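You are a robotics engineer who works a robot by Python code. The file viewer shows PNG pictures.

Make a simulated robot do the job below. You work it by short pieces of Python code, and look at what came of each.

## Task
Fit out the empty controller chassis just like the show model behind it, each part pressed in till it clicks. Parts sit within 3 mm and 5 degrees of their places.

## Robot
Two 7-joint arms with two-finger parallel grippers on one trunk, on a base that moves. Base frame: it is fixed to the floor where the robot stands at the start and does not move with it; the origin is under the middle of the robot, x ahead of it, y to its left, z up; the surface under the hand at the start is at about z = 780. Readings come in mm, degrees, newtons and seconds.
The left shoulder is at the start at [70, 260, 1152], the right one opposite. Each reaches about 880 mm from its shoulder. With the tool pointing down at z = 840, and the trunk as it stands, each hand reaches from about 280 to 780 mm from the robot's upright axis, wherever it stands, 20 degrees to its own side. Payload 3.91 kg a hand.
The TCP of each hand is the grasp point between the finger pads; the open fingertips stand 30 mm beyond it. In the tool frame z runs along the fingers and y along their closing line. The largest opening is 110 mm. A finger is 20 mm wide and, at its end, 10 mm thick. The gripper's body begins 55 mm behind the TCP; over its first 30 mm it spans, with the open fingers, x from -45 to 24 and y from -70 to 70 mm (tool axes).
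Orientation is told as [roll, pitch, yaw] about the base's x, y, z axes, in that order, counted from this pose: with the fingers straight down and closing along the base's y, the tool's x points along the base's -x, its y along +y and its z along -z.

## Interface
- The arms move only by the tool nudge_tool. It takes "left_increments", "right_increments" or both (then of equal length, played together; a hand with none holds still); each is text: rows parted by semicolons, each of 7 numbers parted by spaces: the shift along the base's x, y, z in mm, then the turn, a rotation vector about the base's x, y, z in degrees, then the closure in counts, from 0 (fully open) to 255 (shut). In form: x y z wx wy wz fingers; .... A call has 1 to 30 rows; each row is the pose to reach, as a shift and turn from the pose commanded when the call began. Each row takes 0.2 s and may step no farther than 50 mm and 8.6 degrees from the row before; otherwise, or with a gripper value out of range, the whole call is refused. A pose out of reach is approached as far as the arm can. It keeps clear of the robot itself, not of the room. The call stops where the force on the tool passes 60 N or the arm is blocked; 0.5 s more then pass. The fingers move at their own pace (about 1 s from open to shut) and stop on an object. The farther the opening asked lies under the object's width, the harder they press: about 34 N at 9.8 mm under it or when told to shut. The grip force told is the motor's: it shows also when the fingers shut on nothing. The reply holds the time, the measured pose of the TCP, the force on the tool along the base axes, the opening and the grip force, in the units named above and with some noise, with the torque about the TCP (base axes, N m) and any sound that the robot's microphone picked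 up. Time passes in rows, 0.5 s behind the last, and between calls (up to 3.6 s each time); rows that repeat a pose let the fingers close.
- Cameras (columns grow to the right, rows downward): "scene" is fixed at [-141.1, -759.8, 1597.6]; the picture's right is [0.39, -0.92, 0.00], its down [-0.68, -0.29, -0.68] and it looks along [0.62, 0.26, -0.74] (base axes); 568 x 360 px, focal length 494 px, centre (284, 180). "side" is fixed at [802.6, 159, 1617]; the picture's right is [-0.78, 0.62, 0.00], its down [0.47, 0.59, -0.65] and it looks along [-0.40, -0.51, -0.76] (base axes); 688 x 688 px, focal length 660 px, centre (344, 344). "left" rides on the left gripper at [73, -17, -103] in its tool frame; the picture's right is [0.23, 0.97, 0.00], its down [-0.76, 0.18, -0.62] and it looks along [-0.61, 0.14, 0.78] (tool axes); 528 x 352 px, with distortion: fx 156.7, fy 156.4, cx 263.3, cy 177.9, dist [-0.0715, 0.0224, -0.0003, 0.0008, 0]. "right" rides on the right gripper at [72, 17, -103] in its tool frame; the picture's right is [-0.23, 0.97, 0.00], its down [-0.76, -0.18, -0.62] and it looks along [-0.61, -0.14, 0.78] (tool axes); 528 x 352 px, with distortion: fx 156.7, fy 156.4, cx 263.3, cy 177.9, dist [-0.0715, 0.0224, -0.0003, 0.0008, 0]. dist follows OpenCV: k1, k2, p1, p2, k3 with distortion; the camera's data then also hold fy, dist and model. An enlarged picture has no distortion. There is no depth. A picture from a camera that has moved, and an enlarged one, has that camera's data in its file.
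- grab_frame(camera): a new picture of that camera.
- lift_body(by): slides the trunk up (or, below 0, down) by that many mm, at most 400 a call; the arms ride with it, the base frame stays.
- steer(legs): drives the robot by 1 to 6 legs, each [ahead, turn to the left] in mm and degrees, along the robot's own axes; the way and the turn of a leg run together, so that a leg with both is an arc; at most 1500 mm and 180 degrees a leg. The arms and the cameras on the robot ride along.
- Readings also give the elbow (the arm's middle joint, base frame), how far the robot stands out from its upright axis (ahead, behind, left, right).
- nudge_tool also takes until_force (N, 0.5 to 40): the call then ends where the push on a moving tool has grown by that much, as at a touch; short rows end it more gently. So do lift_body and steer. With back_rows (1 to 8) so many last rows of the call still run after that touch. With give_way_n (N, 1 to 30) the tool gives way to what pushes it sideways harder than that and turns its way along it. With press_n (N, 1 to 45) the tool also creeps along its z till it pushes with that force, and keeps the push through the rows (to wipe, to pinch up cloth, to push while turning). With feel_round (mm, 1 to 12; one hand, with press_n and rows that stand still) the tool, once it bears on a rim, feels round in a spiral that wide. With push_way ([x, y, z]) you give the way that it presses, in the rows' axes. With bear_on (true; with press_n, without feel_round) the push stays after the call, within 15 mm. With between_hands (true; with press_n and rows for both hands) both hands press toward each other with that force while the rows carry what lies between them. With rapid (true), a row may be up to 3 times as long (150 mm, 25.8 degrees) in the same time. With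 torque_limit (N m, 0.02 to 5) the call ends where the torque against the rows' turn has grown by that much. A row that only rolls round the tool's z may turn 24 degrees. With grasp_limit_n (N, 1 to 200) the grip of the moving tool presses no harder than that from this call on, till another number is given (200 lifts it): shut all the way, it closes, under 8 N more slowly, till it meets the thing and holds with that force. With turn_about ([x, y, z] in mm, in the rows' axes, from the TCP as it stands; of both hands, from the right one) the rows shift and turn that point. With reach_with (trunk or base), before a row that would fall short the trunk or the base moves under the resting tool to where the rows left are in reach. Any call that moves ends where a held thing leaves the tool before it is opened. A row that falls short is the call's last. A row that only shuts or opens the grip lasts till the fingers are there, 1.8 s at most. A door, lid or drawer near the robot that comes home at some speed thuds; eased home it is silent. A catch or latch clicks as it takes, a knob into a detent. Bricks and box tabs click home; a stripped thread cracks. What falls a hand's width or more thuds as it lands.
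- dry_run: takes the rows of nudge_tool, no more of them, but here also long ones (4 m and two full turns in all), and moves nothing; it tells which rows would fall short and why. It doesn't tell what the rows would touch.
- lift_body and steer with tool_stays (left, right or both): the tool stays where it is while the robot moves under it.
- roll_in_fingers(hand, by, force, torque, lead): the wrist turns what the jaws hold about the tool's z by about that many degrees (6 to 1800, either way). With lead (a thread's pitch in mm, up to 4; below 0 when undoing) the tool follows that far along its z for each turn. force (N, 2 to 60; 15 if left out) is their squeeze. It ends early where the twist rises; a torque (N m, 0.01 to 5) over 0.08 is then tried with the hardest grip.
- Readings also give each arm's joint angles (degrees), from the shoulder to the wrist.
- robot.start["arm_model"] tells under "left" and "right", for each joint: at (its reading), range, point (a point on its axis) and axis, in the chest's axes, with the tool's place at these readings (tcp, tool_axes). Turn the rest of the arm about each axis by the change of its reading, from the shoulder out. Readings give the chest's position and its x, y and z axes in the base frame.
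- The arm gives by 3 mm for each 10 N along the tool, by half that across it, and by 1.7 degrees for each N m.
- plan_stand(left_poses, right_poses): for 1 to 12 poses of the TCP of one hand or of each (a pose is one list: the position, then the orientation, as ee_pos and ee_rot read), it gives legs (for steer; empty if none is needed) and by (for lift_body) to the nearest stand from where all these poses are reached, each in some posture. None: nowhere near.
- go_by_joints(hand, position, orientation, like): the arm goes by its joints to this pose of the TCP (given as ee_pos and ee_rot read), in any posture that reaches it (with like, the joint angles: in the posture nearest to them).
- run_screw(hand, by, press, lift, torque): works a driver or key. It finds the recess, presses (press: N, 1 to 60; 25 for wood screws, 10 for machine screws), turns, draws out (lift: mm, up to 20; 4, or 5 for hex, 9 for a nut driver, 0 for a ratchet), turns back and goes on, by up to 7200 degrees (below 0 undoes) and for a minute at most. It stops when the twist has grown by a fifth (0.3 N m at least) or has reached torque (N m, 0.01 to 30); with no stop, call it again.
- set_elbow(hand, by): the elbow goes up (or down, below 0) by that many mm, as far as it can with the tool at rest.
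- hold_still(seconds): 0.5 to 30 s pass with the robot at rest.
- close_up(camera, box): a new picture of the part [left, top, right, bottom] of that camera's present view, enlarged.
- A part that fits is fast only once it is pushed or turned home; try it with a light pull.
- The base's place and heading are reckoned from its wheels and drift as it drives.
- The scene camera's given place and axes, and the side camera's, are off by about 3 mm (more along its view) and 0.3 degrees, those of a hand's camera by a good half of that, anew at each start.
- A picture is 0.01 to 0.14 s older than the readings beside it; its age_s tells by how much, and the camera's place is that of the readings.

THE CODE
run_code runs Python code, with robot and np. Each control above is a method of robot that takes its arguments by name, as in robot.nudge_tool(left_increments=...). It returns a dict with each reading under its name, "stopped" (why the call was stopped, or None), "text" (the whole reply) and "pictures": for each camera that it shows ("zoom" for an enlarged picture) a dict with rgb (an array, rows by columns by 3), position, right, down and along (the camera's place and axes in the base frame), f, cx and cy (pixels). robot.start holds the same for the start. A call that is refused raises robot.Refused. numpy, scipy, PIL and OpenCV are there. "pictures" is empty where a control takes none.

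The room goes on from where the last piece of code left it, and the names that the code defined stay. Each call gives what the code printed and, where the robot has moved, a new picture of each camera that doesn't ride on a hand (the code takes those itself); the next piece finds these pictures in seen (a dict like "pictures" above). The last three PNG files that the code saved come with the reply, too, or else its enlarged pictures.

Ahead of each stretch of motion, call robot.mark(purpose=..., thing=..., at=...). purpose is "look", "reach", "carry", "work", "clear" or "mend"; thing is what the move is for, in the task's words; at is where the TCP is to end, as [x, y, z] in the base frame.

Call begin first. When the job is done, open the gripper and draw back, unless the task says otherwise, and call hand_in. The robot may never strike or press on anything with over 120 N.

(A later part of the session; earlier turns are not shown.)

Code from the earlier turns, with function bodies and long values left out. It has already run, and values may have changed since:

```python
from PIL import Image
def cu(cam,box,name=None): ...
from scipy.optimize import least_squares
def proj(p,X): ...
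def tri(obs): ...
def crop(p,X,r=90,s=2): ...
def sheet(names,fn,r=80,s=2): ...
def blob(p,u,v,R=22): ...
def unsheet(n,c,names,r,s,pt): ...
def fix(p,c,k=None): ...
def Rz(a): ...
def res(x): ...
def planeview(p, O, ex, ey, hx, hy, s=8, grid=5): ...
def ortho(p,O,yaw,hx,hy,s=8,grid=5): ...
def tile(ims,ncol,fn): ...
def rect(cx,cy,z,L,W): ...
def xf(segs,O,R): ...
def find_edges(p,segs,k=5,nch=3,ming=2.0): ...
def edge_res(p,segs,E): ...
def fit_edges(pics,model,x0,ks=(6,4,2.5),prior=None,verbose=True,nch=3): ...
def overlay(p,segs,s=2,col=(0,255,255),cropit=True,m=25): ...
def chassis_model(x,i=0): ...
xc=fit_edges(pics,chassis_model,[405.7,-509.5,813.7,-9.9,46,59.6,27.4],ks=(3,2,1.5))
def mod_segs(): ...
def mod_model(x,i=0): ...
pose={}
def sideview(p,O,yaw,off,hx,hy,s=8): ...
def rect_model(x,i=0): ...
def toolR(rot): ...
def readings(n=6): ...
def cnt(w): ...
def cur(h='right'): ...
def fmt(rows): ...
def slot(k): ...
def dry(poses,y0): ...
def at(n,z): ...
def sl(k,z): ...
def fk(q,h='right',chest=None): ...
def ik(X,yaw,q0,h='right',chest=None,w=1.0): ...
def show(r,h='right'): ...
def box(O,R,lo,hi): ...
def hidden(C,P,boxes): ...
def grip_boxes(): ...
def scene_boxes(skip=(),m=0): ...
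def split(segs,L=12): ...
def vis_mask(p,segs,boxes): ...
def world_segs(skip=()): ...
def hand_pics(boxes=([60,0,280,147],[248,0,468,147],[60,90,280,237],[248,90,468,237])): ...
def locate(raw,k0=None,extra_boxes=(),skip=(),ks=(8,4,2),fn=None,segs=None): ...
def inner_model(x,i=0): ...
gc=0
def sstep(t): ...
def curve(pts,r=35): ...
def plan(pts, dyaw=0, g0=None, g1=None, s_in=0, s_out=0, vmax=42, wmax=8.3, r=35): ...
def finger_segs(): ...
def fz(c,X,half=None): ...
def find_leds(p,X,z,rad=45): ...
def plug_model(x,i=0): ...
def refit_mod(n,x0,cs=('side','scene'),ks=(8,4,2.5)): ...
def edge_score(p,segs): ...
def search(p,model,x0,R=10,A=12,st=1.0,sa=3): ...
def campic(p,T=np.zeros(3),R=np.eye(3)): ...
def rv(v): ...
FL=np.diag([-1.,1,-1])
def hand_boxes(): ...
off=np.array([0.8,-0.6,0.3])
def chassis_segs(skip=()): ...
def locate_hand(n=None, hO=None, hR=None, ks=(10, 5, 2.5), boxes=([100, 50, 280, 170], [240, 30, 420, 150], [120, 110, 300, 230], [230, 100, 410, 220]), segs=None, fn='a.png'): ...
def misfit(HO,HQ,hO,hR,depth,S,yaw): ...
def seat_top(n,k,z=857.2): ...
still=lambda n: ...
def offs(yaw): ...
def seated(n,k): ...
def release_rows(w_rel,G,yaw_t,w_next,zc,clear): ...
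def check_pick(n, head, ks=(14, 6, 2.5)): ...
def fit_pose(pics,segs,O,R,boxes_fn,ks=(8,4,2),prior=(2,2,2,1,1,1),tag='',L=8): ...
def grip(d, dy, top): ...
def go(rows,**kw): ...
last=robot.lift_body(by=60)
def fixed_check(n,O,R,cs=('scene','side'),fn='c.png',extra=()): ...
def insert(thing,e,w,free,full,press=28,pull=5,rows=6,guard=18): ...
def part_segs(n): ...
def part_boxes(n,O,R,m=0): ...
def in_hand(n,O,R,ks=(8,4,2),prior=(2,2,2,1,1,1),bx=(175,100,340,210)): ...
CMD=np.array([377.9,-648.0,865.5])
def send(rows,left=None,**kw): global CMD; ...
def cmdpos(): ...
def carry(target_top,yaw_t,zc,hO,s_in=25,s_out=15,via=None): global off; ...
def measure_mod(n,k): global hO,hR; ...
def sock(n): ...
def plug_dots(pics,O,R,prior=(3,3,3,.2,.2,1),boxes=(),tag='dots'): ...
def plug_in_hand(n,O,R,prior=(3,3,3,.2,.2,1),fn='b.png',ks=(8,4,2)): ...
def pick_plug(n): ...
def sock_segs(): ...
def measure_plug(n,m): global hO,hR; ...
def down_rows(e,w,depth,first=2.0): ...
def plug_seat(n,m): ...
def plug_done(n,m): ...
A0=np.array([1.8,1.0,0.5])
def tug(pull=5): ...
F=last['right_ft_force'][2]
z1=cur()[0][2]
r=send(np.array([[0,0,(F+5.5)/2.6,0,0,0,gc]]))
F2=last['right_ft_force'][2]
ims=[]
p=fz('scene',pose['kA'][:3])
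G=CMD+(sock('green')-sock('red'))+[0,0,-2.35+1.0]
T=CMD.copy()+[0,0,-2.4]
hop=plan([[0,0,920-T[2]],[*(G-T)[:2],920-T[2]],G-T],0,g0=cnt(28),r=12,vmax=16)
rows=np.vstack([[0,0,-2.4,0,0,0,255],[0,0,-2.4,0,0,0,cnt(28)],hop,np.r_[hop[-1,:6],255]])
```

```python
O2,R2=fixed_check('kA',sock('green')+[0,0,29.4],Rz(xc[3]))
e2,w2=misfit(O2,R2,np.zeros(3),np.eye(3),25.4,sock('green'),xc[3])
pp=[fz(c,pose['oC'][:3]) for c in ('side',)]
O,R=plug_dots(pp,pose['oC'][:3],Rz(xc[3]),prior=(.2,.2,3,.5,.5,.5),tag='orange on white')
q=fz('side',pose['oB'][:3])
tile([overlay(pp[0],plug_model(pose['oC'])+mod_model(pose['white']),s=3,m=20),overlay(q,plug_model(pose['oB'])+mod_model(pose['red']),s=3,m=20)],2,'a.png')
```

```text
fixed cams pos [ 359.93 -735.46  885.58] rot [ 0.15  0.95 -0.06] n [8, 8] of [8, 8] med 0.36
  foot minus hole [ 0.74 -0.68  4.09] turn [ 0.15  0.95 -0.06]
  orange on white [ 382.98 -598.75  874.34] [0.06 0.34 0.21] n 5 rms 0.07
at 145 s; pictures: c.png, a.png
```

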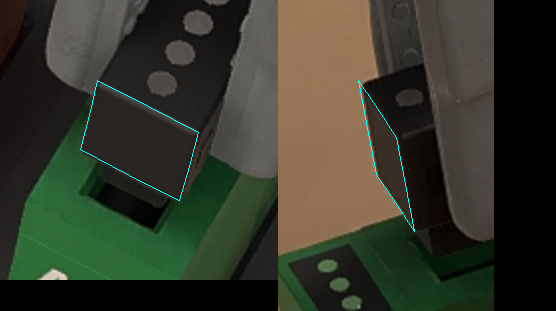

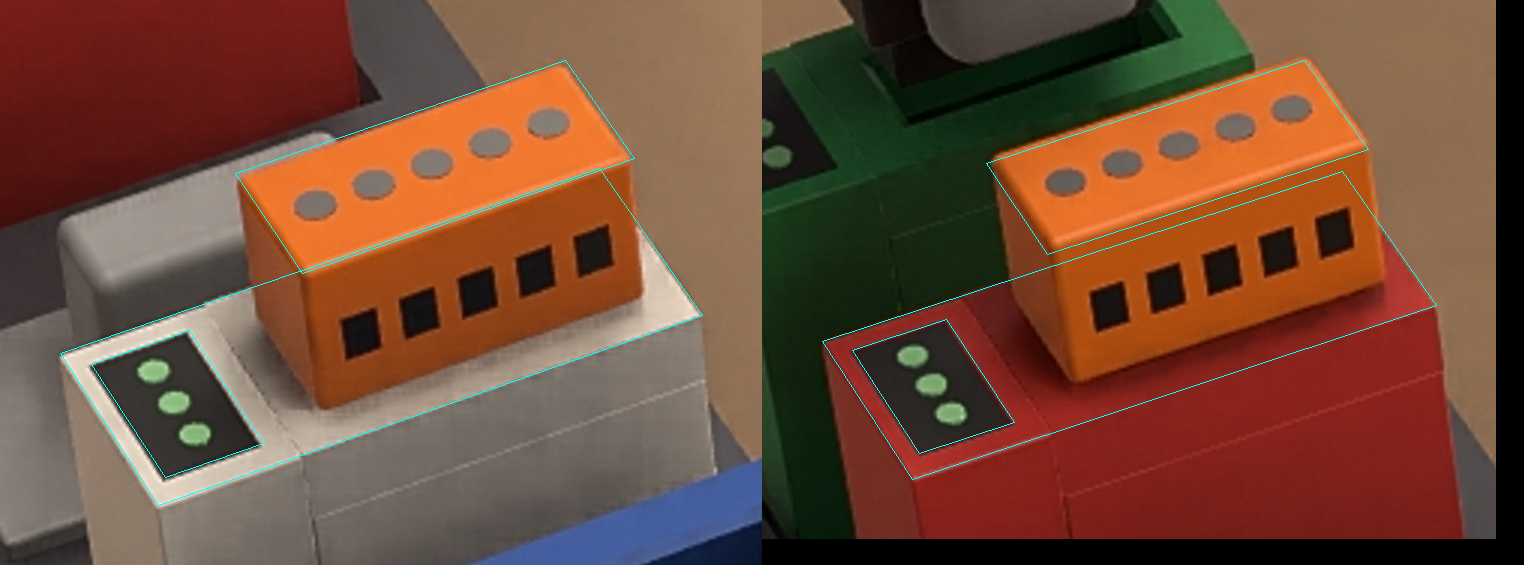

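```python
def tug(pull=3):
    F=last['right_ft_force'][2]; up=(F+pull)/2.75; z1=cur()[0][2]
    r=send(np.array([[0,0,up*f,0,0,0,gc] for f in (.35,.65,.87,1)]))
    F2=last['right_ft_force'][2]
    if 'pop' not in r['text'] and F2>-1.8 and cur()[0][2]-z1<2.5:
        r=send(np.array([[0,0,min(2,(F2+pull)/3.2),0,0,0,gc]]))
    print('pull',last['right_ft_force'][2],'rose',round(cur()[0][2]-z1,1))
z0=cur()[0][2]
robot.mark(purpose='mend',thing='black plug',at=[358,-735.6,888])
send(down_rows([.5,-.4,4],[0,0,0],7.5),until_force=14)
send(still(6),press_n=20); print('in by',z0-cur()[0][2]-4)
tug(3)
O2=plug_seat('kA','green')
```

```text
t 146.6 pos [357.4, -736.6, 893.2] rot [0.1, 0.1, -10.0] F [0.8, -1.0, -0.3] M [-0.03, -0.01, 0.02] w 14.6 gf 34.0 q [96.7, 81.6, -113.6, 66.1, -74.9, 7.8, 85.1] stopped None
   >> right joints allow a turn about the tool's z of: [90.0, -260.0]
   read-cmd [-0.43 -0.32  0.19] chest [0.3, -1.4, 1216.8]
t 147.9 pos [358.0, -735.1, 887.6] rot [-0.4, -0.2, -9.9] F [0.2, -4.9, 18.9] M [-0.21, 0.06, 0.02] w 14.6 gf 33.6 q [95.5, 81.4, -113.6, 65.9, -73.5, 7.8, 85.4] stopped None
   >> right joints allow a turn about the tool's z of: [90.0, -260.0] | heard: snap
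   read-cmd [0.17 1.18 7.94] chest [-1.5, 1.5, 1217.6]
in by 7.399999999999977
t 148.9 pos [357.8, -734.9, 888.3] rot [0.0, -0.2, -10.0] F [-0.6, -2.4, 2.6] M [-0.13, -0.04, 0.01] w 14.6 gf 34.4 q [95.8, 81.7, -113.3, 66.1, -74.1, 7.7, 85.4] stopped None
   >> right joints allow a turn about the tool's z of: [90.0, -260.0]
   read-cmd [-0.03  1.38  0.67] chest [0.2, 0.7, 1216.8]
t 149.3 pos [357.9, -734.9, 888.4] rot [0.0, -0.1, -10.0] F [-0.9, -1.3, -1.6] M [-0.11, -0.07, -0.02] w 14.6 gf 34.3 q [95.8, 81.6, -113.2, 66.2, -74.2, 7.6, 85.4] stopped None
   >> right joints allow a turn about the tool's z of: [90.0, -260.0]
   read-cmd [ 0.07  1.38 -0.98] chest [0.1, -0.6, 1217.2]
pull -1.6 rose 0.8
  fixed cams pos [ 359.15 -734.78  874.38] rot [ 0.09  0.68 -0.11] n [8, 8] of [8, 8] med 0.28
  top over module 18.28
at 149 s; pictures: scene, side, c.png
```

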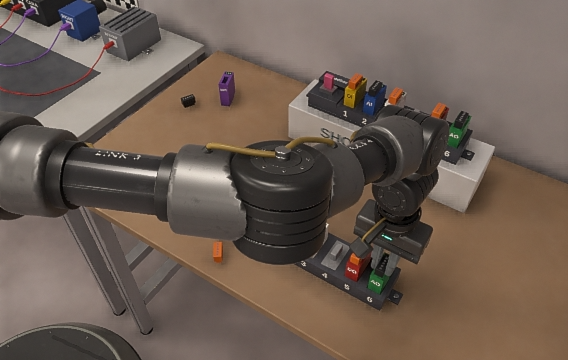

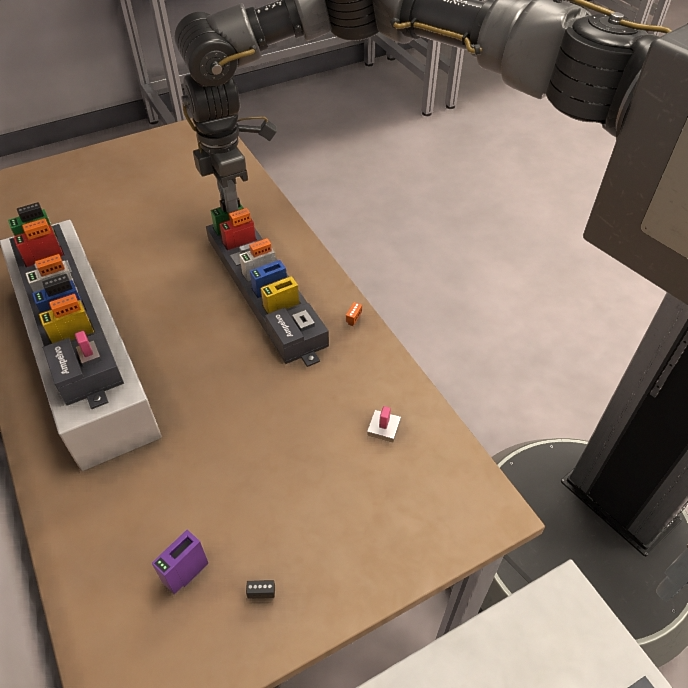

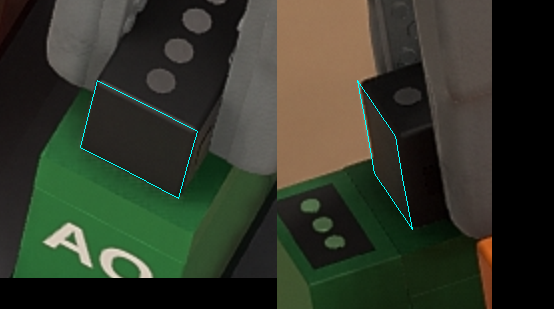

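```python
r=send(np.array([[0,0,.65,0,0,0,gc]]))
assert 'pop' not in r['text']
G=CMD+(sock('red')-sock('green'))+[0,0,1.0]
T=CMD.copy()+[0,0,-1]
hop=plan([[0,0,920-T[2]],[*(G-T)[:2],920-T[2]],G-T],0,g0=cnt(28),r=12,vmax=16); hop[:,2]-=1
rows=np.vstack([[0,0,0,0,0,0,cnt(28)],hop,np.r_[hop[-1,:6],255]])
robot.mark(purpose='mend',thing='orange plug',at=G.tolist())
go(rows)
assert 14<last['right_width']<17
send(np.array([[0,0,z,0,0,0,gc] for z in (4,8,10)]))
O2,R2=fixed_check('oB',sock('red')+[0,0,29.4],Rz(xc[3]))
e2,w2=misfit(O2,R2,np.zeros(3),np.eye(3),25.4,sock('red'),xc[3])
O,R=plug_dots([fz('scene',pose['kA'][:3])],pose['kA'][:3],Rz(xc[3]),prior=(.2,.2,3,.5,.5,.5),tag='black on green')
```

```text
t 149.8 pos [357.9, -735.0, 888.4] rot [0.1, -0.1, -10.0] F [0.4, -1.0, -2.6] M [-0.15, -0.03, -0.02] w 14.6 gf 34.4 q [95.8, 81.7, -113.2, 66.2, -74.3, 7.6, 85.4] stopped None
   >> right joints allow a turn about the tool's z of: [90.0, -260.0]
   read-cmd [ 0.07  1.28 -1.63] chest [0.3, -0.7, 1217.2]
t 152.5 pos [365.6, -691.0, 890.5] rot [0.0, 0.1, -10.0] F [0.3, -0.7, 1.0] M [0.02, -0.02, 0.01] w 14.7 gf 33.7 q [95.1, 82.9, -110.0, 77.8, -75.6, 3.7, 95.2] stopped None
   >> right joints allow a turn about the tool's z of: [70.0, -270.0]
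   read-cmd [-0.05 -0.08 -0.72] chest [0.4, 0.7, 1218.2]
t 153.6 pos [365.7, -689.8, 902.0] rot [0.0, 0.1, -9.9] F [0.1, -0.1, -0.3] M [-0.01, 0.06, 0.01] w 14.6 gf 34.1 q [96.3, 83.3, -108.9, 78.2, -77.9, 3.3, 95.1] stopped None
   >> right joints allow a turn about the tool's z of: [70.0, -270.0]
   read-cmd [0.05 1.12 0.78] chest [0.2, 0.6, 1218.2]
  fixed cams pos [ 366.71 -688.75  886.72] rot [ 0.06  0.45 -0.2 ] n [8, 8] of [8, 8] med 0.23
  foot minus hole [-0.07  0.64  5.02] turn [ 0.06  0.45 -0.2 ]
  black on green [ 358.77 -734.66  874.69] [0.02 0.13 0.13] n 5 rms 0.04
at 154 s; pictures: scene, side, c.png
```

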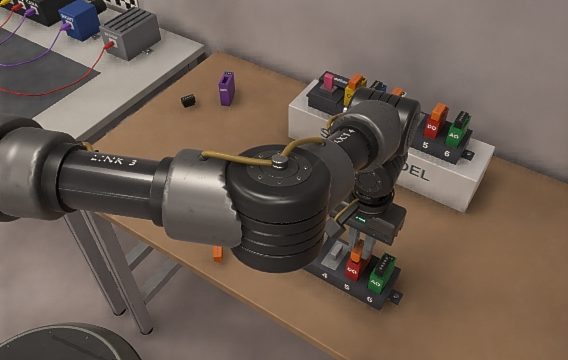

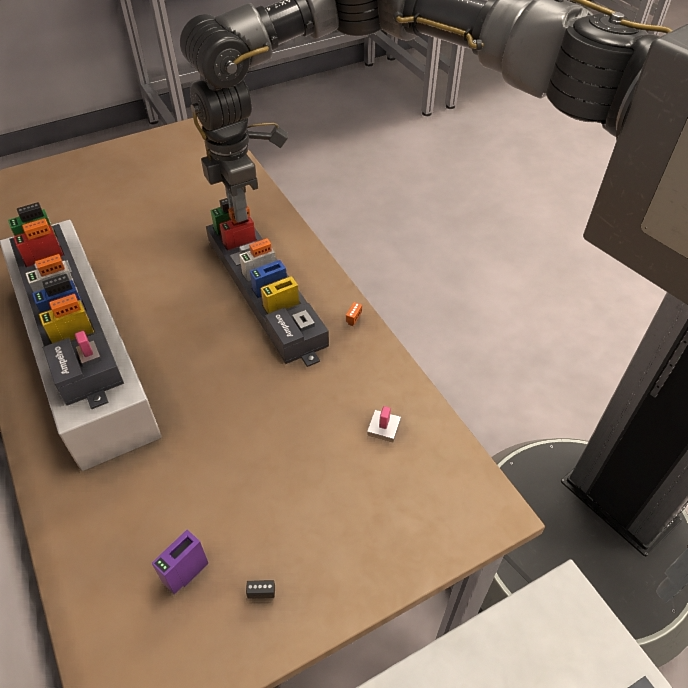

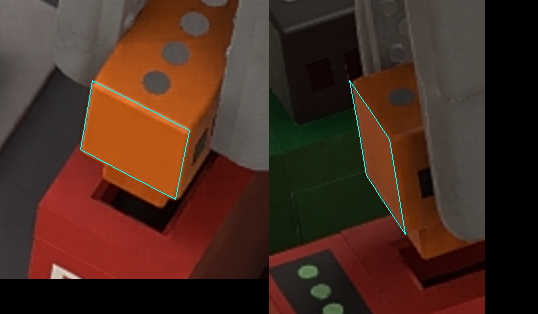

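```python
def tug(pull=3.2):
    F=last['right_ft_force'][2]; up=(F+pull)/2.7; z1=cur()[0][2]
    r=send(np.array([[0,0,up*f,0,0,0,gc] for f in (.35,.65,.87,1)]))
    F2=last['right_ft_force'][2]
    if 'pop' not in r['text'] and F2>-2 and cur()[0][2]-z1<2.5:
        r=send(np.array([[0,0,min(2.4,(F2+pull)/2.7),0,0,0,gc]]))
    print('pull',last['right_ft_force'][2],'rose',round(cur()[0][2]-z1,1))
z0=cur()[0][2]
send(down_rows([0,.4,5],[0,0,0],8.3),until_force=14)
send(still(6),press_n=20); print('in by',z0-cur()[0][2]-5)
tug()
O2=plug_seat('oB','red')
```

```text
t 154.9 pos [365.4, -690.2, 892.0] rot [0.0, 0.1, -10.0] F [-0.7, 0.3, 0.0] M [0.02, -0.02, 0.0] w 14.6 gf 33.9 q [95.0, 83.1, -109.3, 78.0, -76.1, 3.6, 95.2] stopped None
   >> right joints allow a turn about the tool's z of: [70.0, -270.0]
   read-cmd [-0.25  1.12 -0.92] chest [0.5, 0.6, 1218.2]
t 156.3 pos [366.4, -689.4, 888.3] rot [-0.3, 0.0, -10.1] F [-1.3, -2.8, 20.1] M [-0.14, 0.16, 0.03] w 14.6 gf 33.9 q [93.9, 82.6, -109.4, 77.5, -75.0, 3.5, 95.3] stopped None
   >> right joints allow a turn about the tool's z of: [70.0, -270.0] | heard: snap
   read-cmd [0.75 1.92 8.44] chest [-0.9, 2.8, 1217.4]
in by 8.700000000000045
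t 157.3 pos [366.5, -689.9, 888.4] rot [-0.1, 0.1, -10.0] F [0.1, 0.1, -0.4] M [0.03, 0.01, -0.03] w 14.6 gf 34.4 q [94.1, 82.9, -109.1, 77.7, -75.5, 3.6, 95.2] stopped None
   >> right joints allow a turn about the tool's z of: [70.0, -270.0]
   read-cmd [ 0.85  1.42 -0.09] chest [0.5, 0.6, 1218.5]
t 157.7 pos [366.5, -691.0, 888.6] rot [0.0, 0.1, -10.0] F [1.1, 0.7, -1.1] M [0.03, -0.04, 0.0] w 14.6 gf 33.9 q [94.1, 82.9, -109.1, 77.7, -75.5, 3.7, 95.2] stopped None
   >> right joints allow a turn about the tool's z of: [70.0, -270.0]
   read-cmd [ 0.85  0.32 -0.92] chest [0.7, 0.5, 1218.6]
pull -1.1 rose 0.3
  fixed cams pos [ 366.94 -689.39  874.43] rot [ 0.03  0.45 -0.17] n [8, 8] of [8, 8] med 0.22
  top over module 18.13
at 158 s; pictures: scene, side, c.png
```

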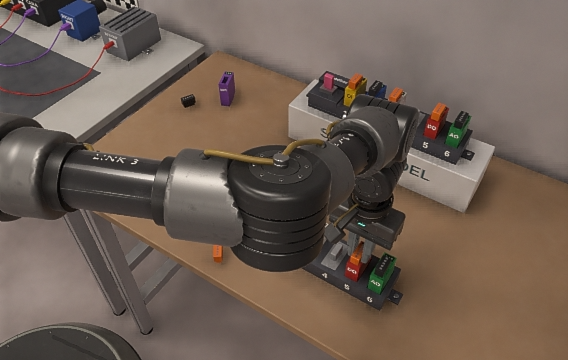

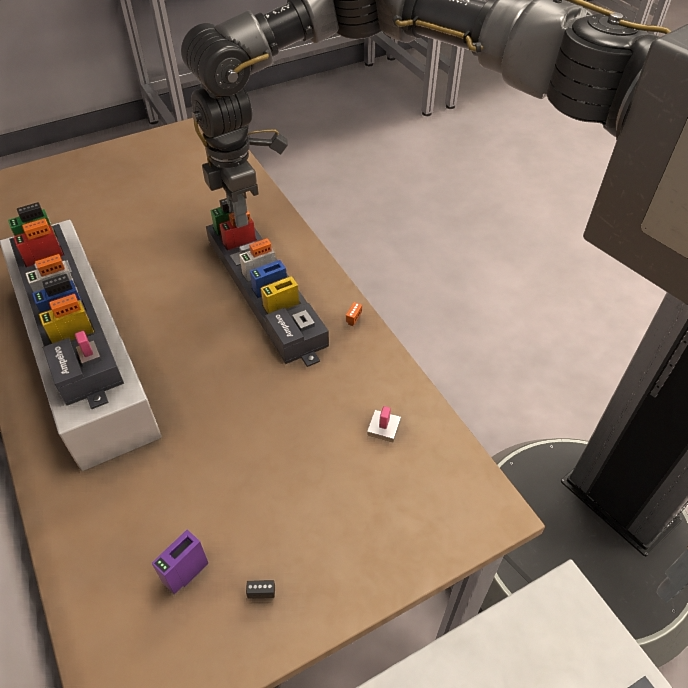

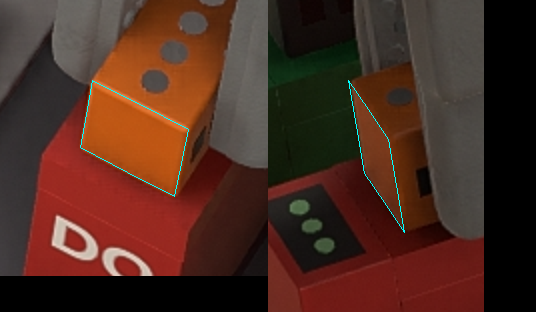

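```python
r=send(np.array([[0,0,.8,0,0,0,gc]]))
assert 'pop' not in r['text'] and last['right_ft_force'][2]<-1.5
G=np.array(at('oA',846))-A0
rows=release_rows(28,G,pose['oA'][3],36,925,22)
robot.mark(purpose='reach',thing='orange plug',at=[*G[:2].tolist(),822])
go(rows)
d,dy=pick_plug('oA')
```

```text
t 158.1 pos [366.5, -691.2, 888.6] rot [0.1, 0.2, -9.9] F [0.4, 1.1, -5.8] M [0.05, -0.03, -0.07] w 14.6 gf 33.7 q [94.1, 82.9, -109.1, 77.7, -75.5, 3.7, 95.1] stopped None
   >> right joints allow a turn about the tool's z of: [70.0, -270.0]
   read-cmd [ 0.85  0.12 -1.72] chest [0.9, 0.2, 1218.7]
t 162.0 pos [312.2, -429.3, 846.1] rot [-0.2, 0.2, 26.6] F [-1.1, 0.3, 0.0] M [-0.02, 0.03, 0.01] w 36.7 gf 0.0 q [91.4, 73.2, -120.4, 130.9, -67.3, -18.3, 117.4] stopped None
   >> right joints allow a turn about the tool's z of: [50.0, -280.0]
   read-cmd [0.43 1.76 0.6 ] chest [0.7, 0.8, 1218.7]
  edges pos [  2.31  -0.17 -40.25] rot [-0.02  0.05 -0.13] n [23] of [24] med 0.24
  dots [  2.4   -0.17 -40.37] [-0.    0.01  0.01] n 5 rms 0.07
  part from fingers [  1.24  -0.79 -40.37] yaw 0.07
at 162 s; pictures: scene, side, a.png
```

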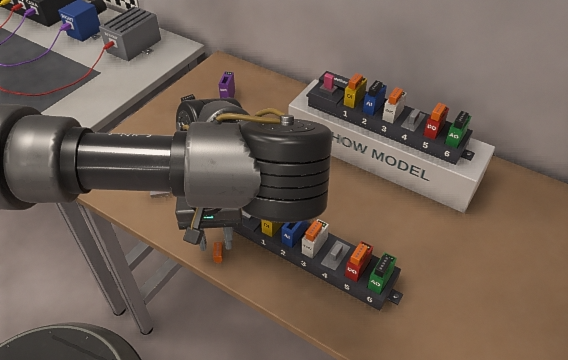

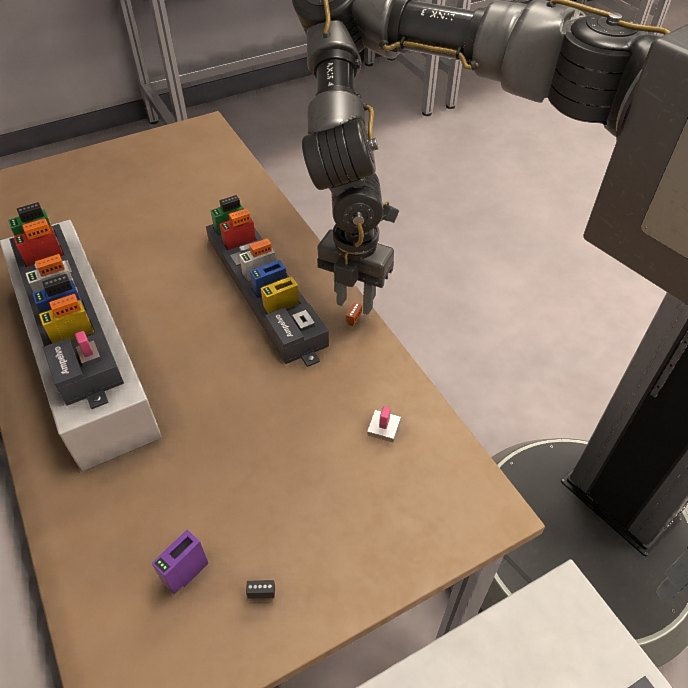

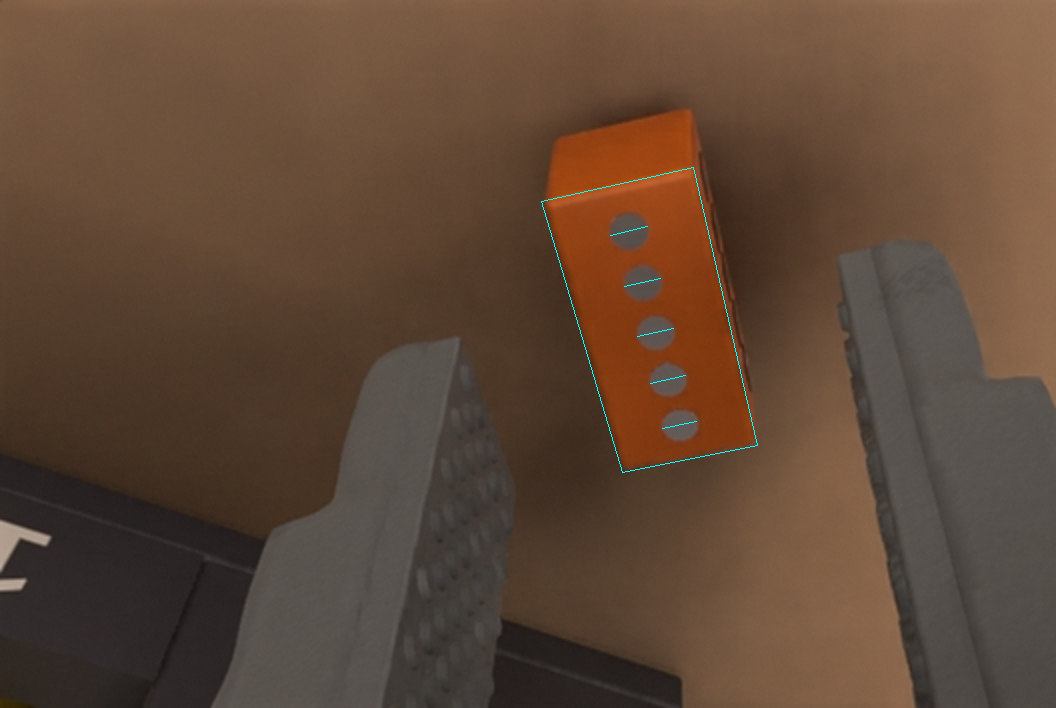

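```python
def check_plugs(ns):
    for n in ns: plug_dots([fz(c,pose[n][:3]) for c in ('scene','side')],pose[n][:3],Rz(xc[3]),prior=(2,2,3,.5,.5,.5),tag=n+' nominal '+str(pose[n][:3]))
check_plugs(['oB','oC','kA'])
def locate_hand(n=None,hO=None,hR=None,ks=(10,5,2.5),boxes=([100,50,280,170],[240,30,420,150],[120,110,300,230],[230,100,410,220]),segs=None,fn='a.png'):
    raw=[cu('right',list(b)) for b in boxes]
    T,r=cur(); T=(T+CMD+[0,.7,.3])/2+off; R=toolR(r)@FL
    W=chassis_segs((n,)) if segs is None else segs
    P=lambda x:(T+x[:3],rv(x[3:])@R)
    pc=lambda x:[campic(p,P(x)[0],P(x)[1]@FL) for p in raw]
    best=None
    for st in ([0,0,0],[1.5,0,0],[-1.5,0,0]):
        x=np.r_[st,0,0,0].astype(float)
        for kk in ks:
            O,Q=P(x); hb=hand_boxes()+(part_boxes(n,hO,hR,1.) if n else [])
            bx=scene_boxes((n,),-.6)+[(O+Q@o,Q@rr,lo,hi) for o,rr,lo,hi in hb]
            ps=pc(x); V=[[s for s,m in zip(W,vis_mask(p,W,bx)) if m] for p in ps]
            Es=[find_edges(p,v,kk,1) for p,v in zip(ps,V)]
            pr=np.array([2,2,2,.3,.3,.3])*([1,1,1,.05,.05,.3] if kk>4.5 else 1)
            def f(x,c):
                r=np.concatenate([edge_res(p,v,E)/.4 for p,v,E in zip(pc(x),V,Es)])
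                return np.r_[np.sign(r)*c*np.sqrt(np.log1p((r/c)**2)),x/pr]
            for c in ((8,2) if kk>4.5 else (1.5,)): s=least_squares(f,x,args=(c,),max_nfev=20); x=s.x
        sc_=(abs(s.fun[:-6])<1.2).sum()
        if best is None or sc_>best[0]: best=(sc_,x,V,[len(E) for E in Es])
    sc_,x,V,ne=best
    print('  hand: shift',x[:3],'rot',x[3:],'n',ne,'inliers',sc_)
    if fn: tile([overlay(p,v,s=1,cropit=False) for p,v in zip(pc(x),V)],2,fn)
    return P(x)
grip(d*[.8,.8,1]+[0,0,.3],dy*.6,-15.5)
assert 14<last['right_width']<17
hO,hR=plug_in_hand('oA',[1.5,1.05,-15.5],np.eye(3),prior=(3,.15,2,.3,.3,.5))
A0=np.array([1.2,1.2,.5])
rows,G=carry(sock('yellow')+[0,0,25.4+6],xc[3]+.2,920,hO,s_in=20,s_out=20)
robot.mark(purpose='carry',thing='orange plug',at=G.tolist())
go(rows)
e,w,e2,w2=measure_plug('oA','yellow')
```

```text
oB nominal [ 366.58 -689.36  874.3 ] [ 366.72 -689.62  874.41] [ 0.01  0.08 -0.08] n 10 rms 0.06
  oC nominal [ 382.75 -598.62  874.22] [ 383.14 -598.48  874.62] [0.05 0.28 0.25] n 10 rms 0.09
  kA nominal [ 358.76 -734.72  874.1 ] [ 358.94 -734.65  874.45] [0.01 0.03 0.14] n 10 rms 0.05
t 163.5 pos [312.3, -430.8, 820.3] rot [-0.1, 0.2, 27.0] F [-0.1, -0.8, 1.0] M [-0.01, -0.01, -0.01] w 15.0 gf 33.7 q [86.9, 71.9, -121.0, 127.5, -62.7, -20.7, 113.8] stopped None
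   >> right joints allow a turn about the tool's z of: [50.0, -280.0]
   read-cmd [-0.47  0.89 -0.63] chest [0.6, 0.6, 1218.7]
  edges pos [  1.9    0.86 -14.91] rot [-0.    0.04  0.14] n [13] of [13] med 0.24
  dots [  1.72   0.92 -14.45] [0.   0.07 0.05] n 5 rms 0.05
t 165.7 pos [397.3, -507.4, 901.7] rot [-0.1, 0.2, -9.7] F [0.0, 0.3, 0.5] M [0.01, -0.03, -0.01] w 15.0 gf 34.2 q [100.9, 74.2, -115.2, 110.2, -75.3, -2.2, 134.8] stopped None
   >> right joints allow a turn about the tool's z of: [30.0, -310.0]
   read-cmd [-0.56  2.45  0.14] chest [0.5, 0.6, 1218.0]
  edges pos [  1.06   1.09 -14.04] rot [ 0.02  0.01 -0.24] n [13] of [13] med 0.3
  dots [  1.56   0.96 -14.21] [ 0.    0.17 -0.03] n 5 rms 0.11
  hand: shift [-0.57 -0.91 -1.71] rot [-0.03 -0.54  0.02] n [46, 20, 69, 14] inliers 132
  foot minus hole [-0.89  0.69  4.76] turn [-0.05 -0.08  0.31]
  fixed cams pos [ 398.21 -509.77  885.1 ] rot [ 0.06  0.36 -0.15] n [2, 6] of [10, 6] med 0.15
  foot minus hole [-1.19 -1.05  3.5 ] turn [0.01 0.28 0.16]
at 166 s; pictures: scene, side, b.png, a.png, c.png
```

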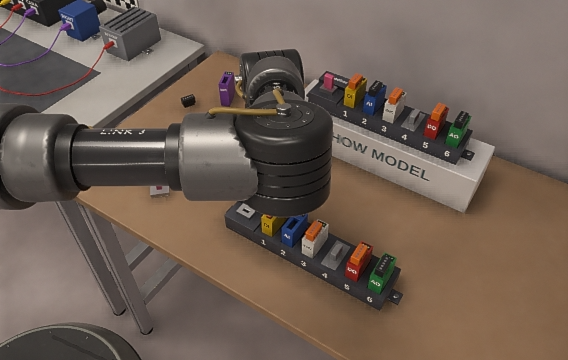

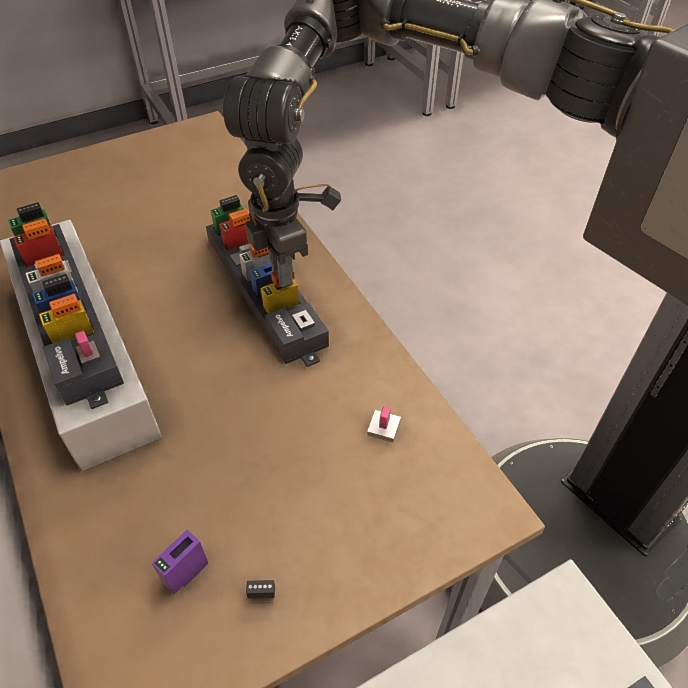

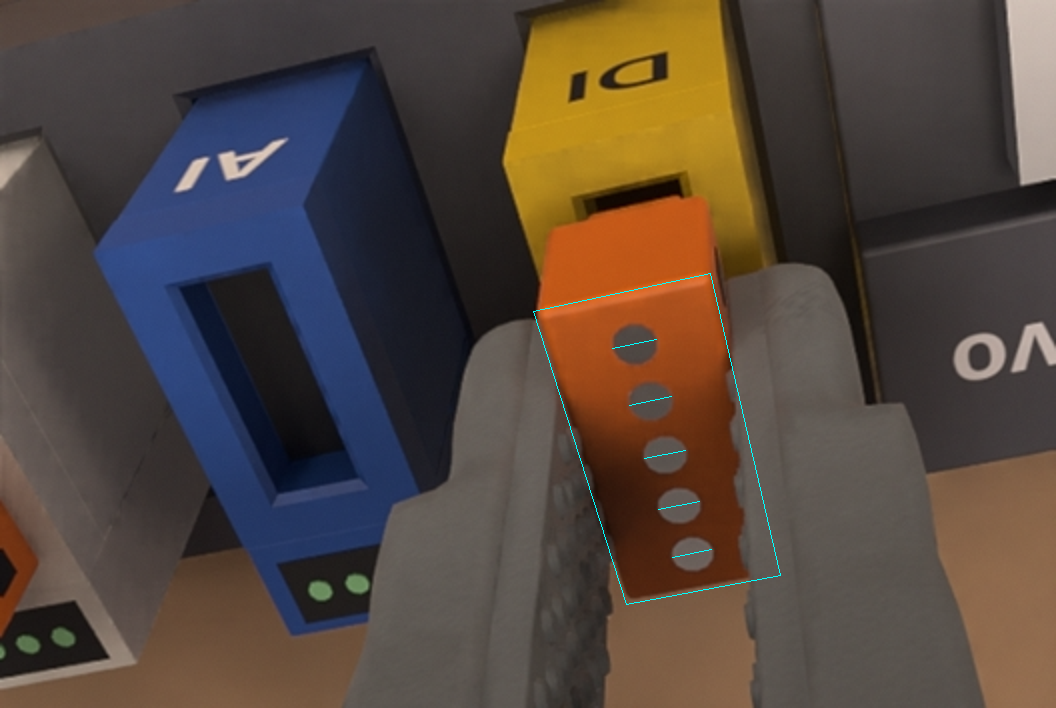

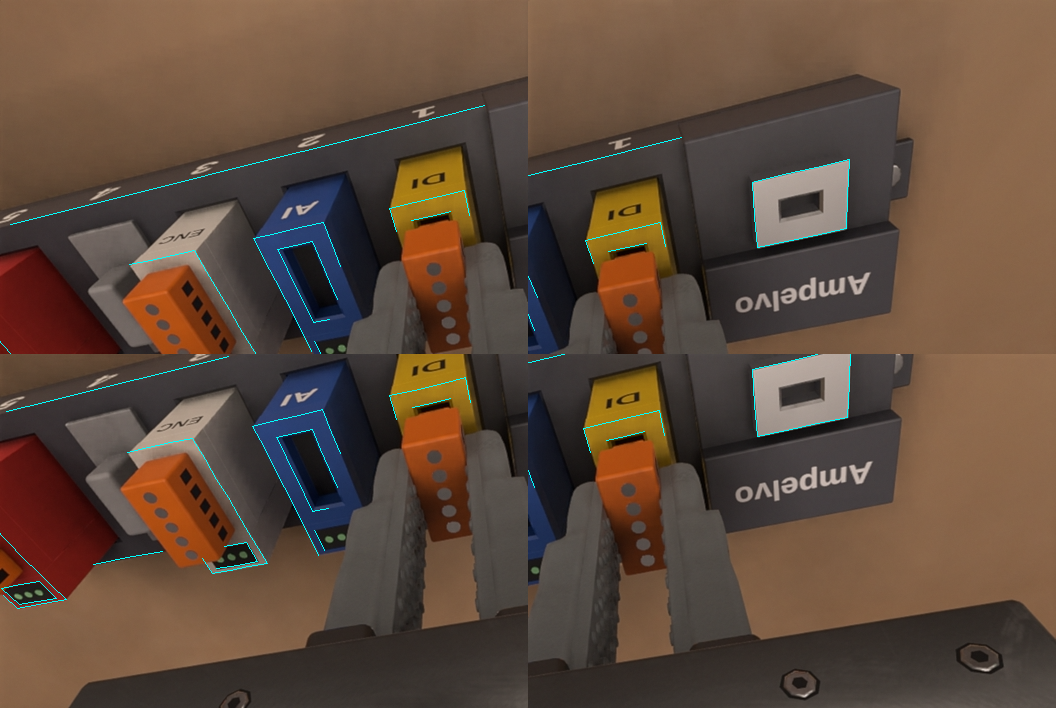

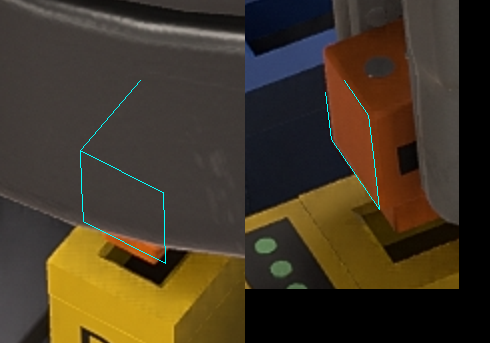

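```python
def tug(pull=3.2):
    F=last['right_ft_force'][2]; up=(F+pull)/2.6; z1=cur()[0][2]
    r=send(np.array([[0,0,up*f,0,0,0,gc] for f in (.35,.65,.87,1)]))
    for i in range(2):
        F2=last['right_ft_force'][2]
        if 'pop' not in r['text'] and F2>-1.8 and cur()[0][2]-z1<2.5:
            r=send(np.array([[0,0,min(2.,(F2+pull)/3.2),0,0,0,gc]]))
    print('pull',last['right_ft_force'][2],'rose',round(cur()[0][2]-z1,1))
insert('orange plug',np.array([-.8,.6,5.]),[0,0,0],3,7.4,press=20,pull=3.2,guard=14)
O2=plug_seat('oA','yellow')
```

```text
t 166.9 pos [399.5, -509.6, 895.4] rot [-0.2, 0.2, -9.7] F [-0.6, -1.0, 5.8] M [0.03, 0.03, 0.02] w 15.0 gf 33.9 q [99.8, 73.8, -115.3, 109.4, -74.3, -2.5, 134.3] stopped None
   >> right joints allow a turn about the tool's z of: [30.0, -310.0]
   read-cmd [0.84 0.85 1.84] chest [0.1, 0.9, 1218.1]
in by 1.3
t 168.3 pos [398.3, -508.1, 888.7] rot [-0.4, 0.2, -9.7] F [-2.3, -4.0, 18.9] M [-0.16, 0.15, 0.0] w 15.0 gf 33.9 q [98.6, 73.4, -115.4, 108.9, -73.4, -3.3, 134.3] stopped None
   >> right joints allow a turn about the tool's z of: [30.0, -310.0] | heard: snap
   read-cmd [-0.36  2.35  7.94] chest [-1.9, 2.2, 1217.7]
in by 8.0 of 7.4
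t 169.4 pos [398.5, -508.6, 888.8] rot [-0.1, 0.4, -9.7] F [-2.6, -0.6, -1.7] M [-0.06, 0.06, 0.0] w 15.0 gf 33.9 q [98.7, 73.7, -115.1, 109.3, -73.7, -3.0, 134.3] stopped None
   >> right joints allow a turn about the tool's z of: [30.0, -310.0]
   read-cmd [-0.16  1.85 -0.46] chest [0.4, -0.9, 1216.7]
t 169.7 pos [398.5, -508.6, 888.8] rot [-0.1, 0.3, -9.7] F [-2.6, -1.6, -2.6] M [-0.04, 0.09, -0.01] w 15.0 gf 33.9 q [98.7, 73.7, -115.1, 109.3, -73.7, -3.0, 134.3] stopped None
   >> right joints allow a turn about the tool's z of: [30.0, -310.0]
   read-cmd [-0.16  1.85 -0.93] chest [0.1, -0.9, 1216.9]
pull -2.6 rose 0.1
  fixed cams pos [ 398.98 -508.55  874.28] rot [ 0.05  0.4  -0.36] n [5, 6] of [8, 6] med 0.21
  top over module 18.08
at 170 s; pictures: scene, side, c.png
```

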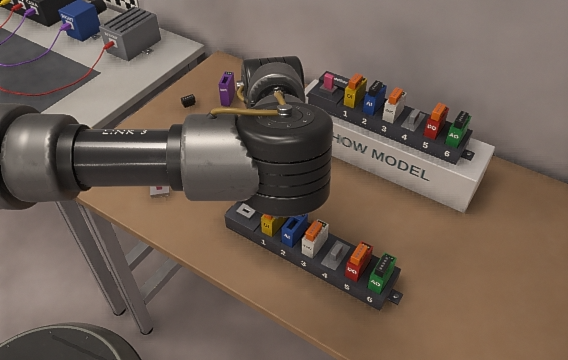

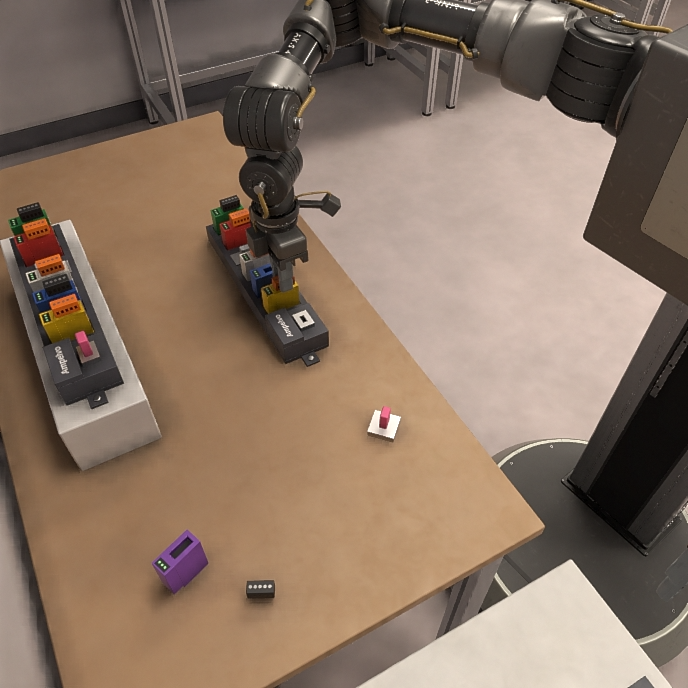

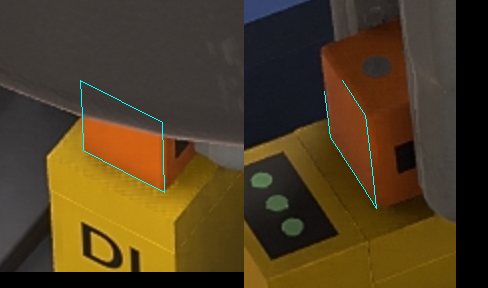

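```python
plug_done('oA','yellow')
A0=np.array([1.0,1.4,.3])
G=np.array(at('pink',862))-A0
rows=release_rows(28,G,pose['pink'][3],32,925,22)
robot.mark(purpose='reach',thing='pink stick',at=[*G[:2].tolist(),832])
go(rows)
d,dy=check_pick('pink',0)
check_plugs(['oA'])
```

```text
t 173.1 pos [417.1, -230.7, 859.2] rot [0.0, 0.2, 32.4] F [-0.7, 0.0, 0.4] M [0.0, -0.03, -0.03] w 30.8 gf 0.1 q [92.7, 33.2, -116.1, 121.8, -67.7, -10.5, 143.5] stopped None
   >> right joints allow a turn about the tool's z of: [30.0, -320.0]
   read-cmd [ 1.2  1.5 -2.5] chest [0.7, 0.5, 1216.7]
  in hand pos [ -0.01   1.01 -34.81] rot [-0.02 -0.04  0.06] n [20] of [21] med 0.16
  part from fingers [ -1.41  -0.82 -34.81] yaw 0.16
  oA nominal [ 399.28 -508.72  874.2 ] [ 398.83 -508.35  874.5 ] [0.04 0.24 0.32] n 10 rms 0.05
at 173 s; pictures: scene, side, a.png
```

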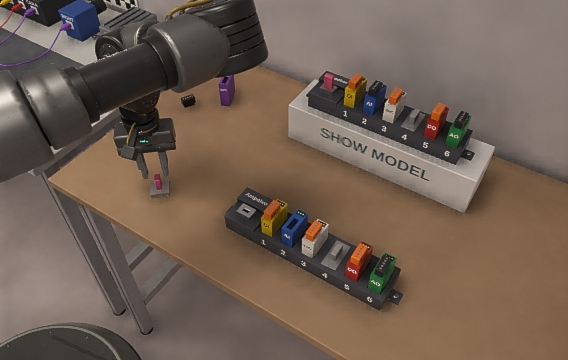

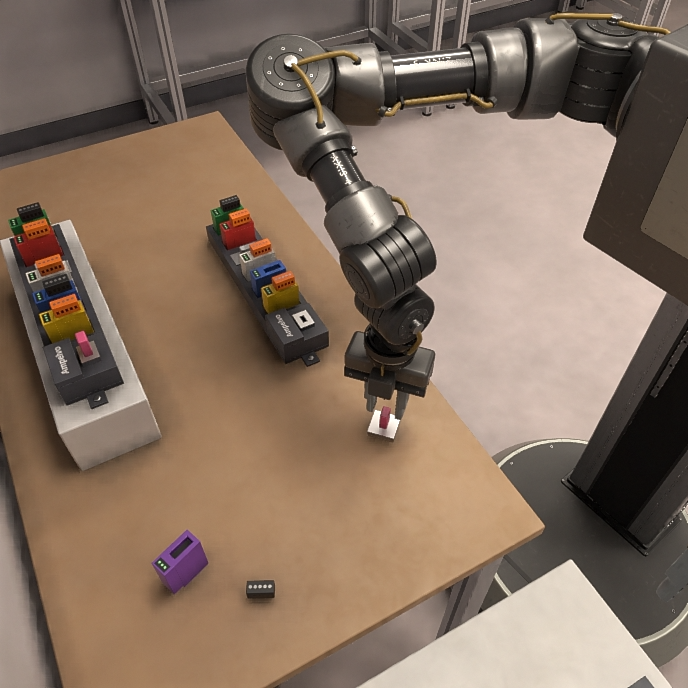

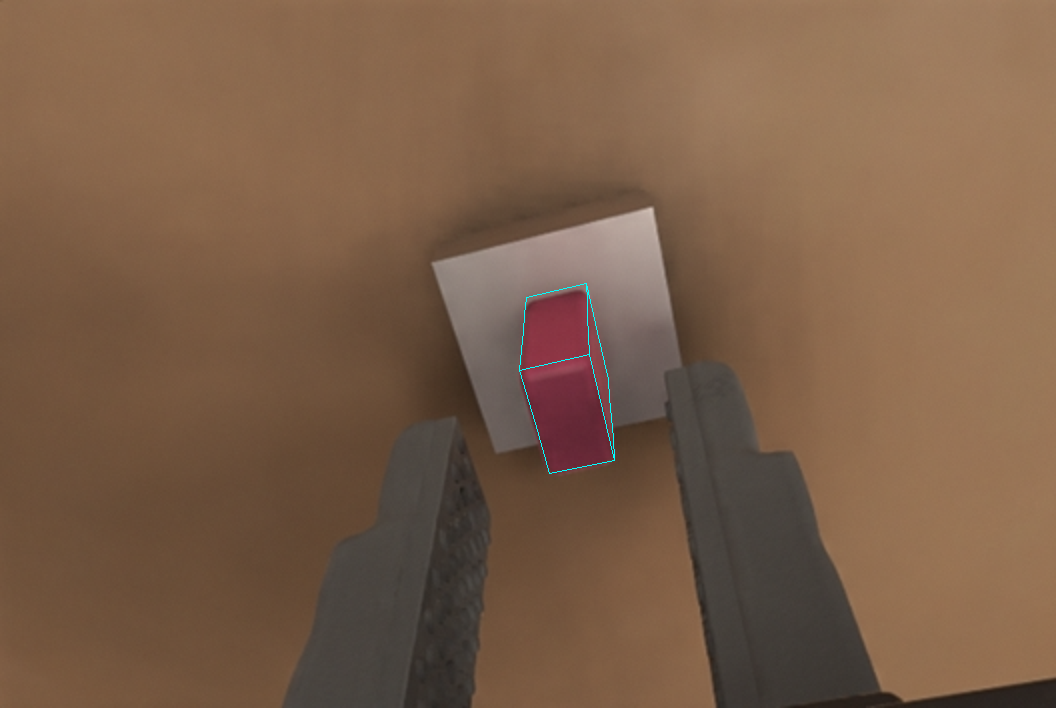

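```python
grip(d*[.6,.6,1]+[0,0,-.7],dy*.6,-9)
assert 10<last['right_width']<13
z_pick=cur()[0].copy(); c_pick=CMD.copy()
robot.mark(purpose='carry',thing='pink stick',at=[403,-450,885])
r=send(np.array([[0,0,z,0,0,0,gc] for z in (4,11,22)]))
ims=[Image.fromarray(fz(c,pose['pink'][:3]-[0,0,10])['rgb']) for c in ('scene','side')]
ims.append(Image.fromarray(cu('right',[195,110,305,183])['rgb']))
tile(ims,2,'a.png')
```

```text
t 174.5 pos [415.8, -230.7, 834.2] rot [0.0, 0.2, 32.4] F [-0.4, 0.3, 0.8] M [-0.01, 0.0, 0.0] w 10.9 gf 34.2 q [89.2, 32.9, -116.9, 119.2, -66.2, -13.4, 141.3] stopped None
   >> right joints allow a turn about the tool's z of: [30.0, -310.0]
   read-cmd [ 0.75  1.99 -0.99] chest [0.5, 0.3, 1216.6]
t 175.6 pos [415.6, -231.0, 855.5] rot [0.0, 0.2, 32.4] F [-0.2, 0.0, 0.7] M [-0.01, 0.0, -0.01] w 10.9 gf 33.7 q [92.3, 33.1, -116.7, 121.4, -67.1, -11.1, 143.2] stopped None
   >> right joints allow a turn about the tool's z of: [30.0, -320.0]
   read-cmd [ 0.55  1.69 -1.69] chest [-0.4, -0.3, 1218.3]
at 176 s; pictures: scene, side, a.png
```

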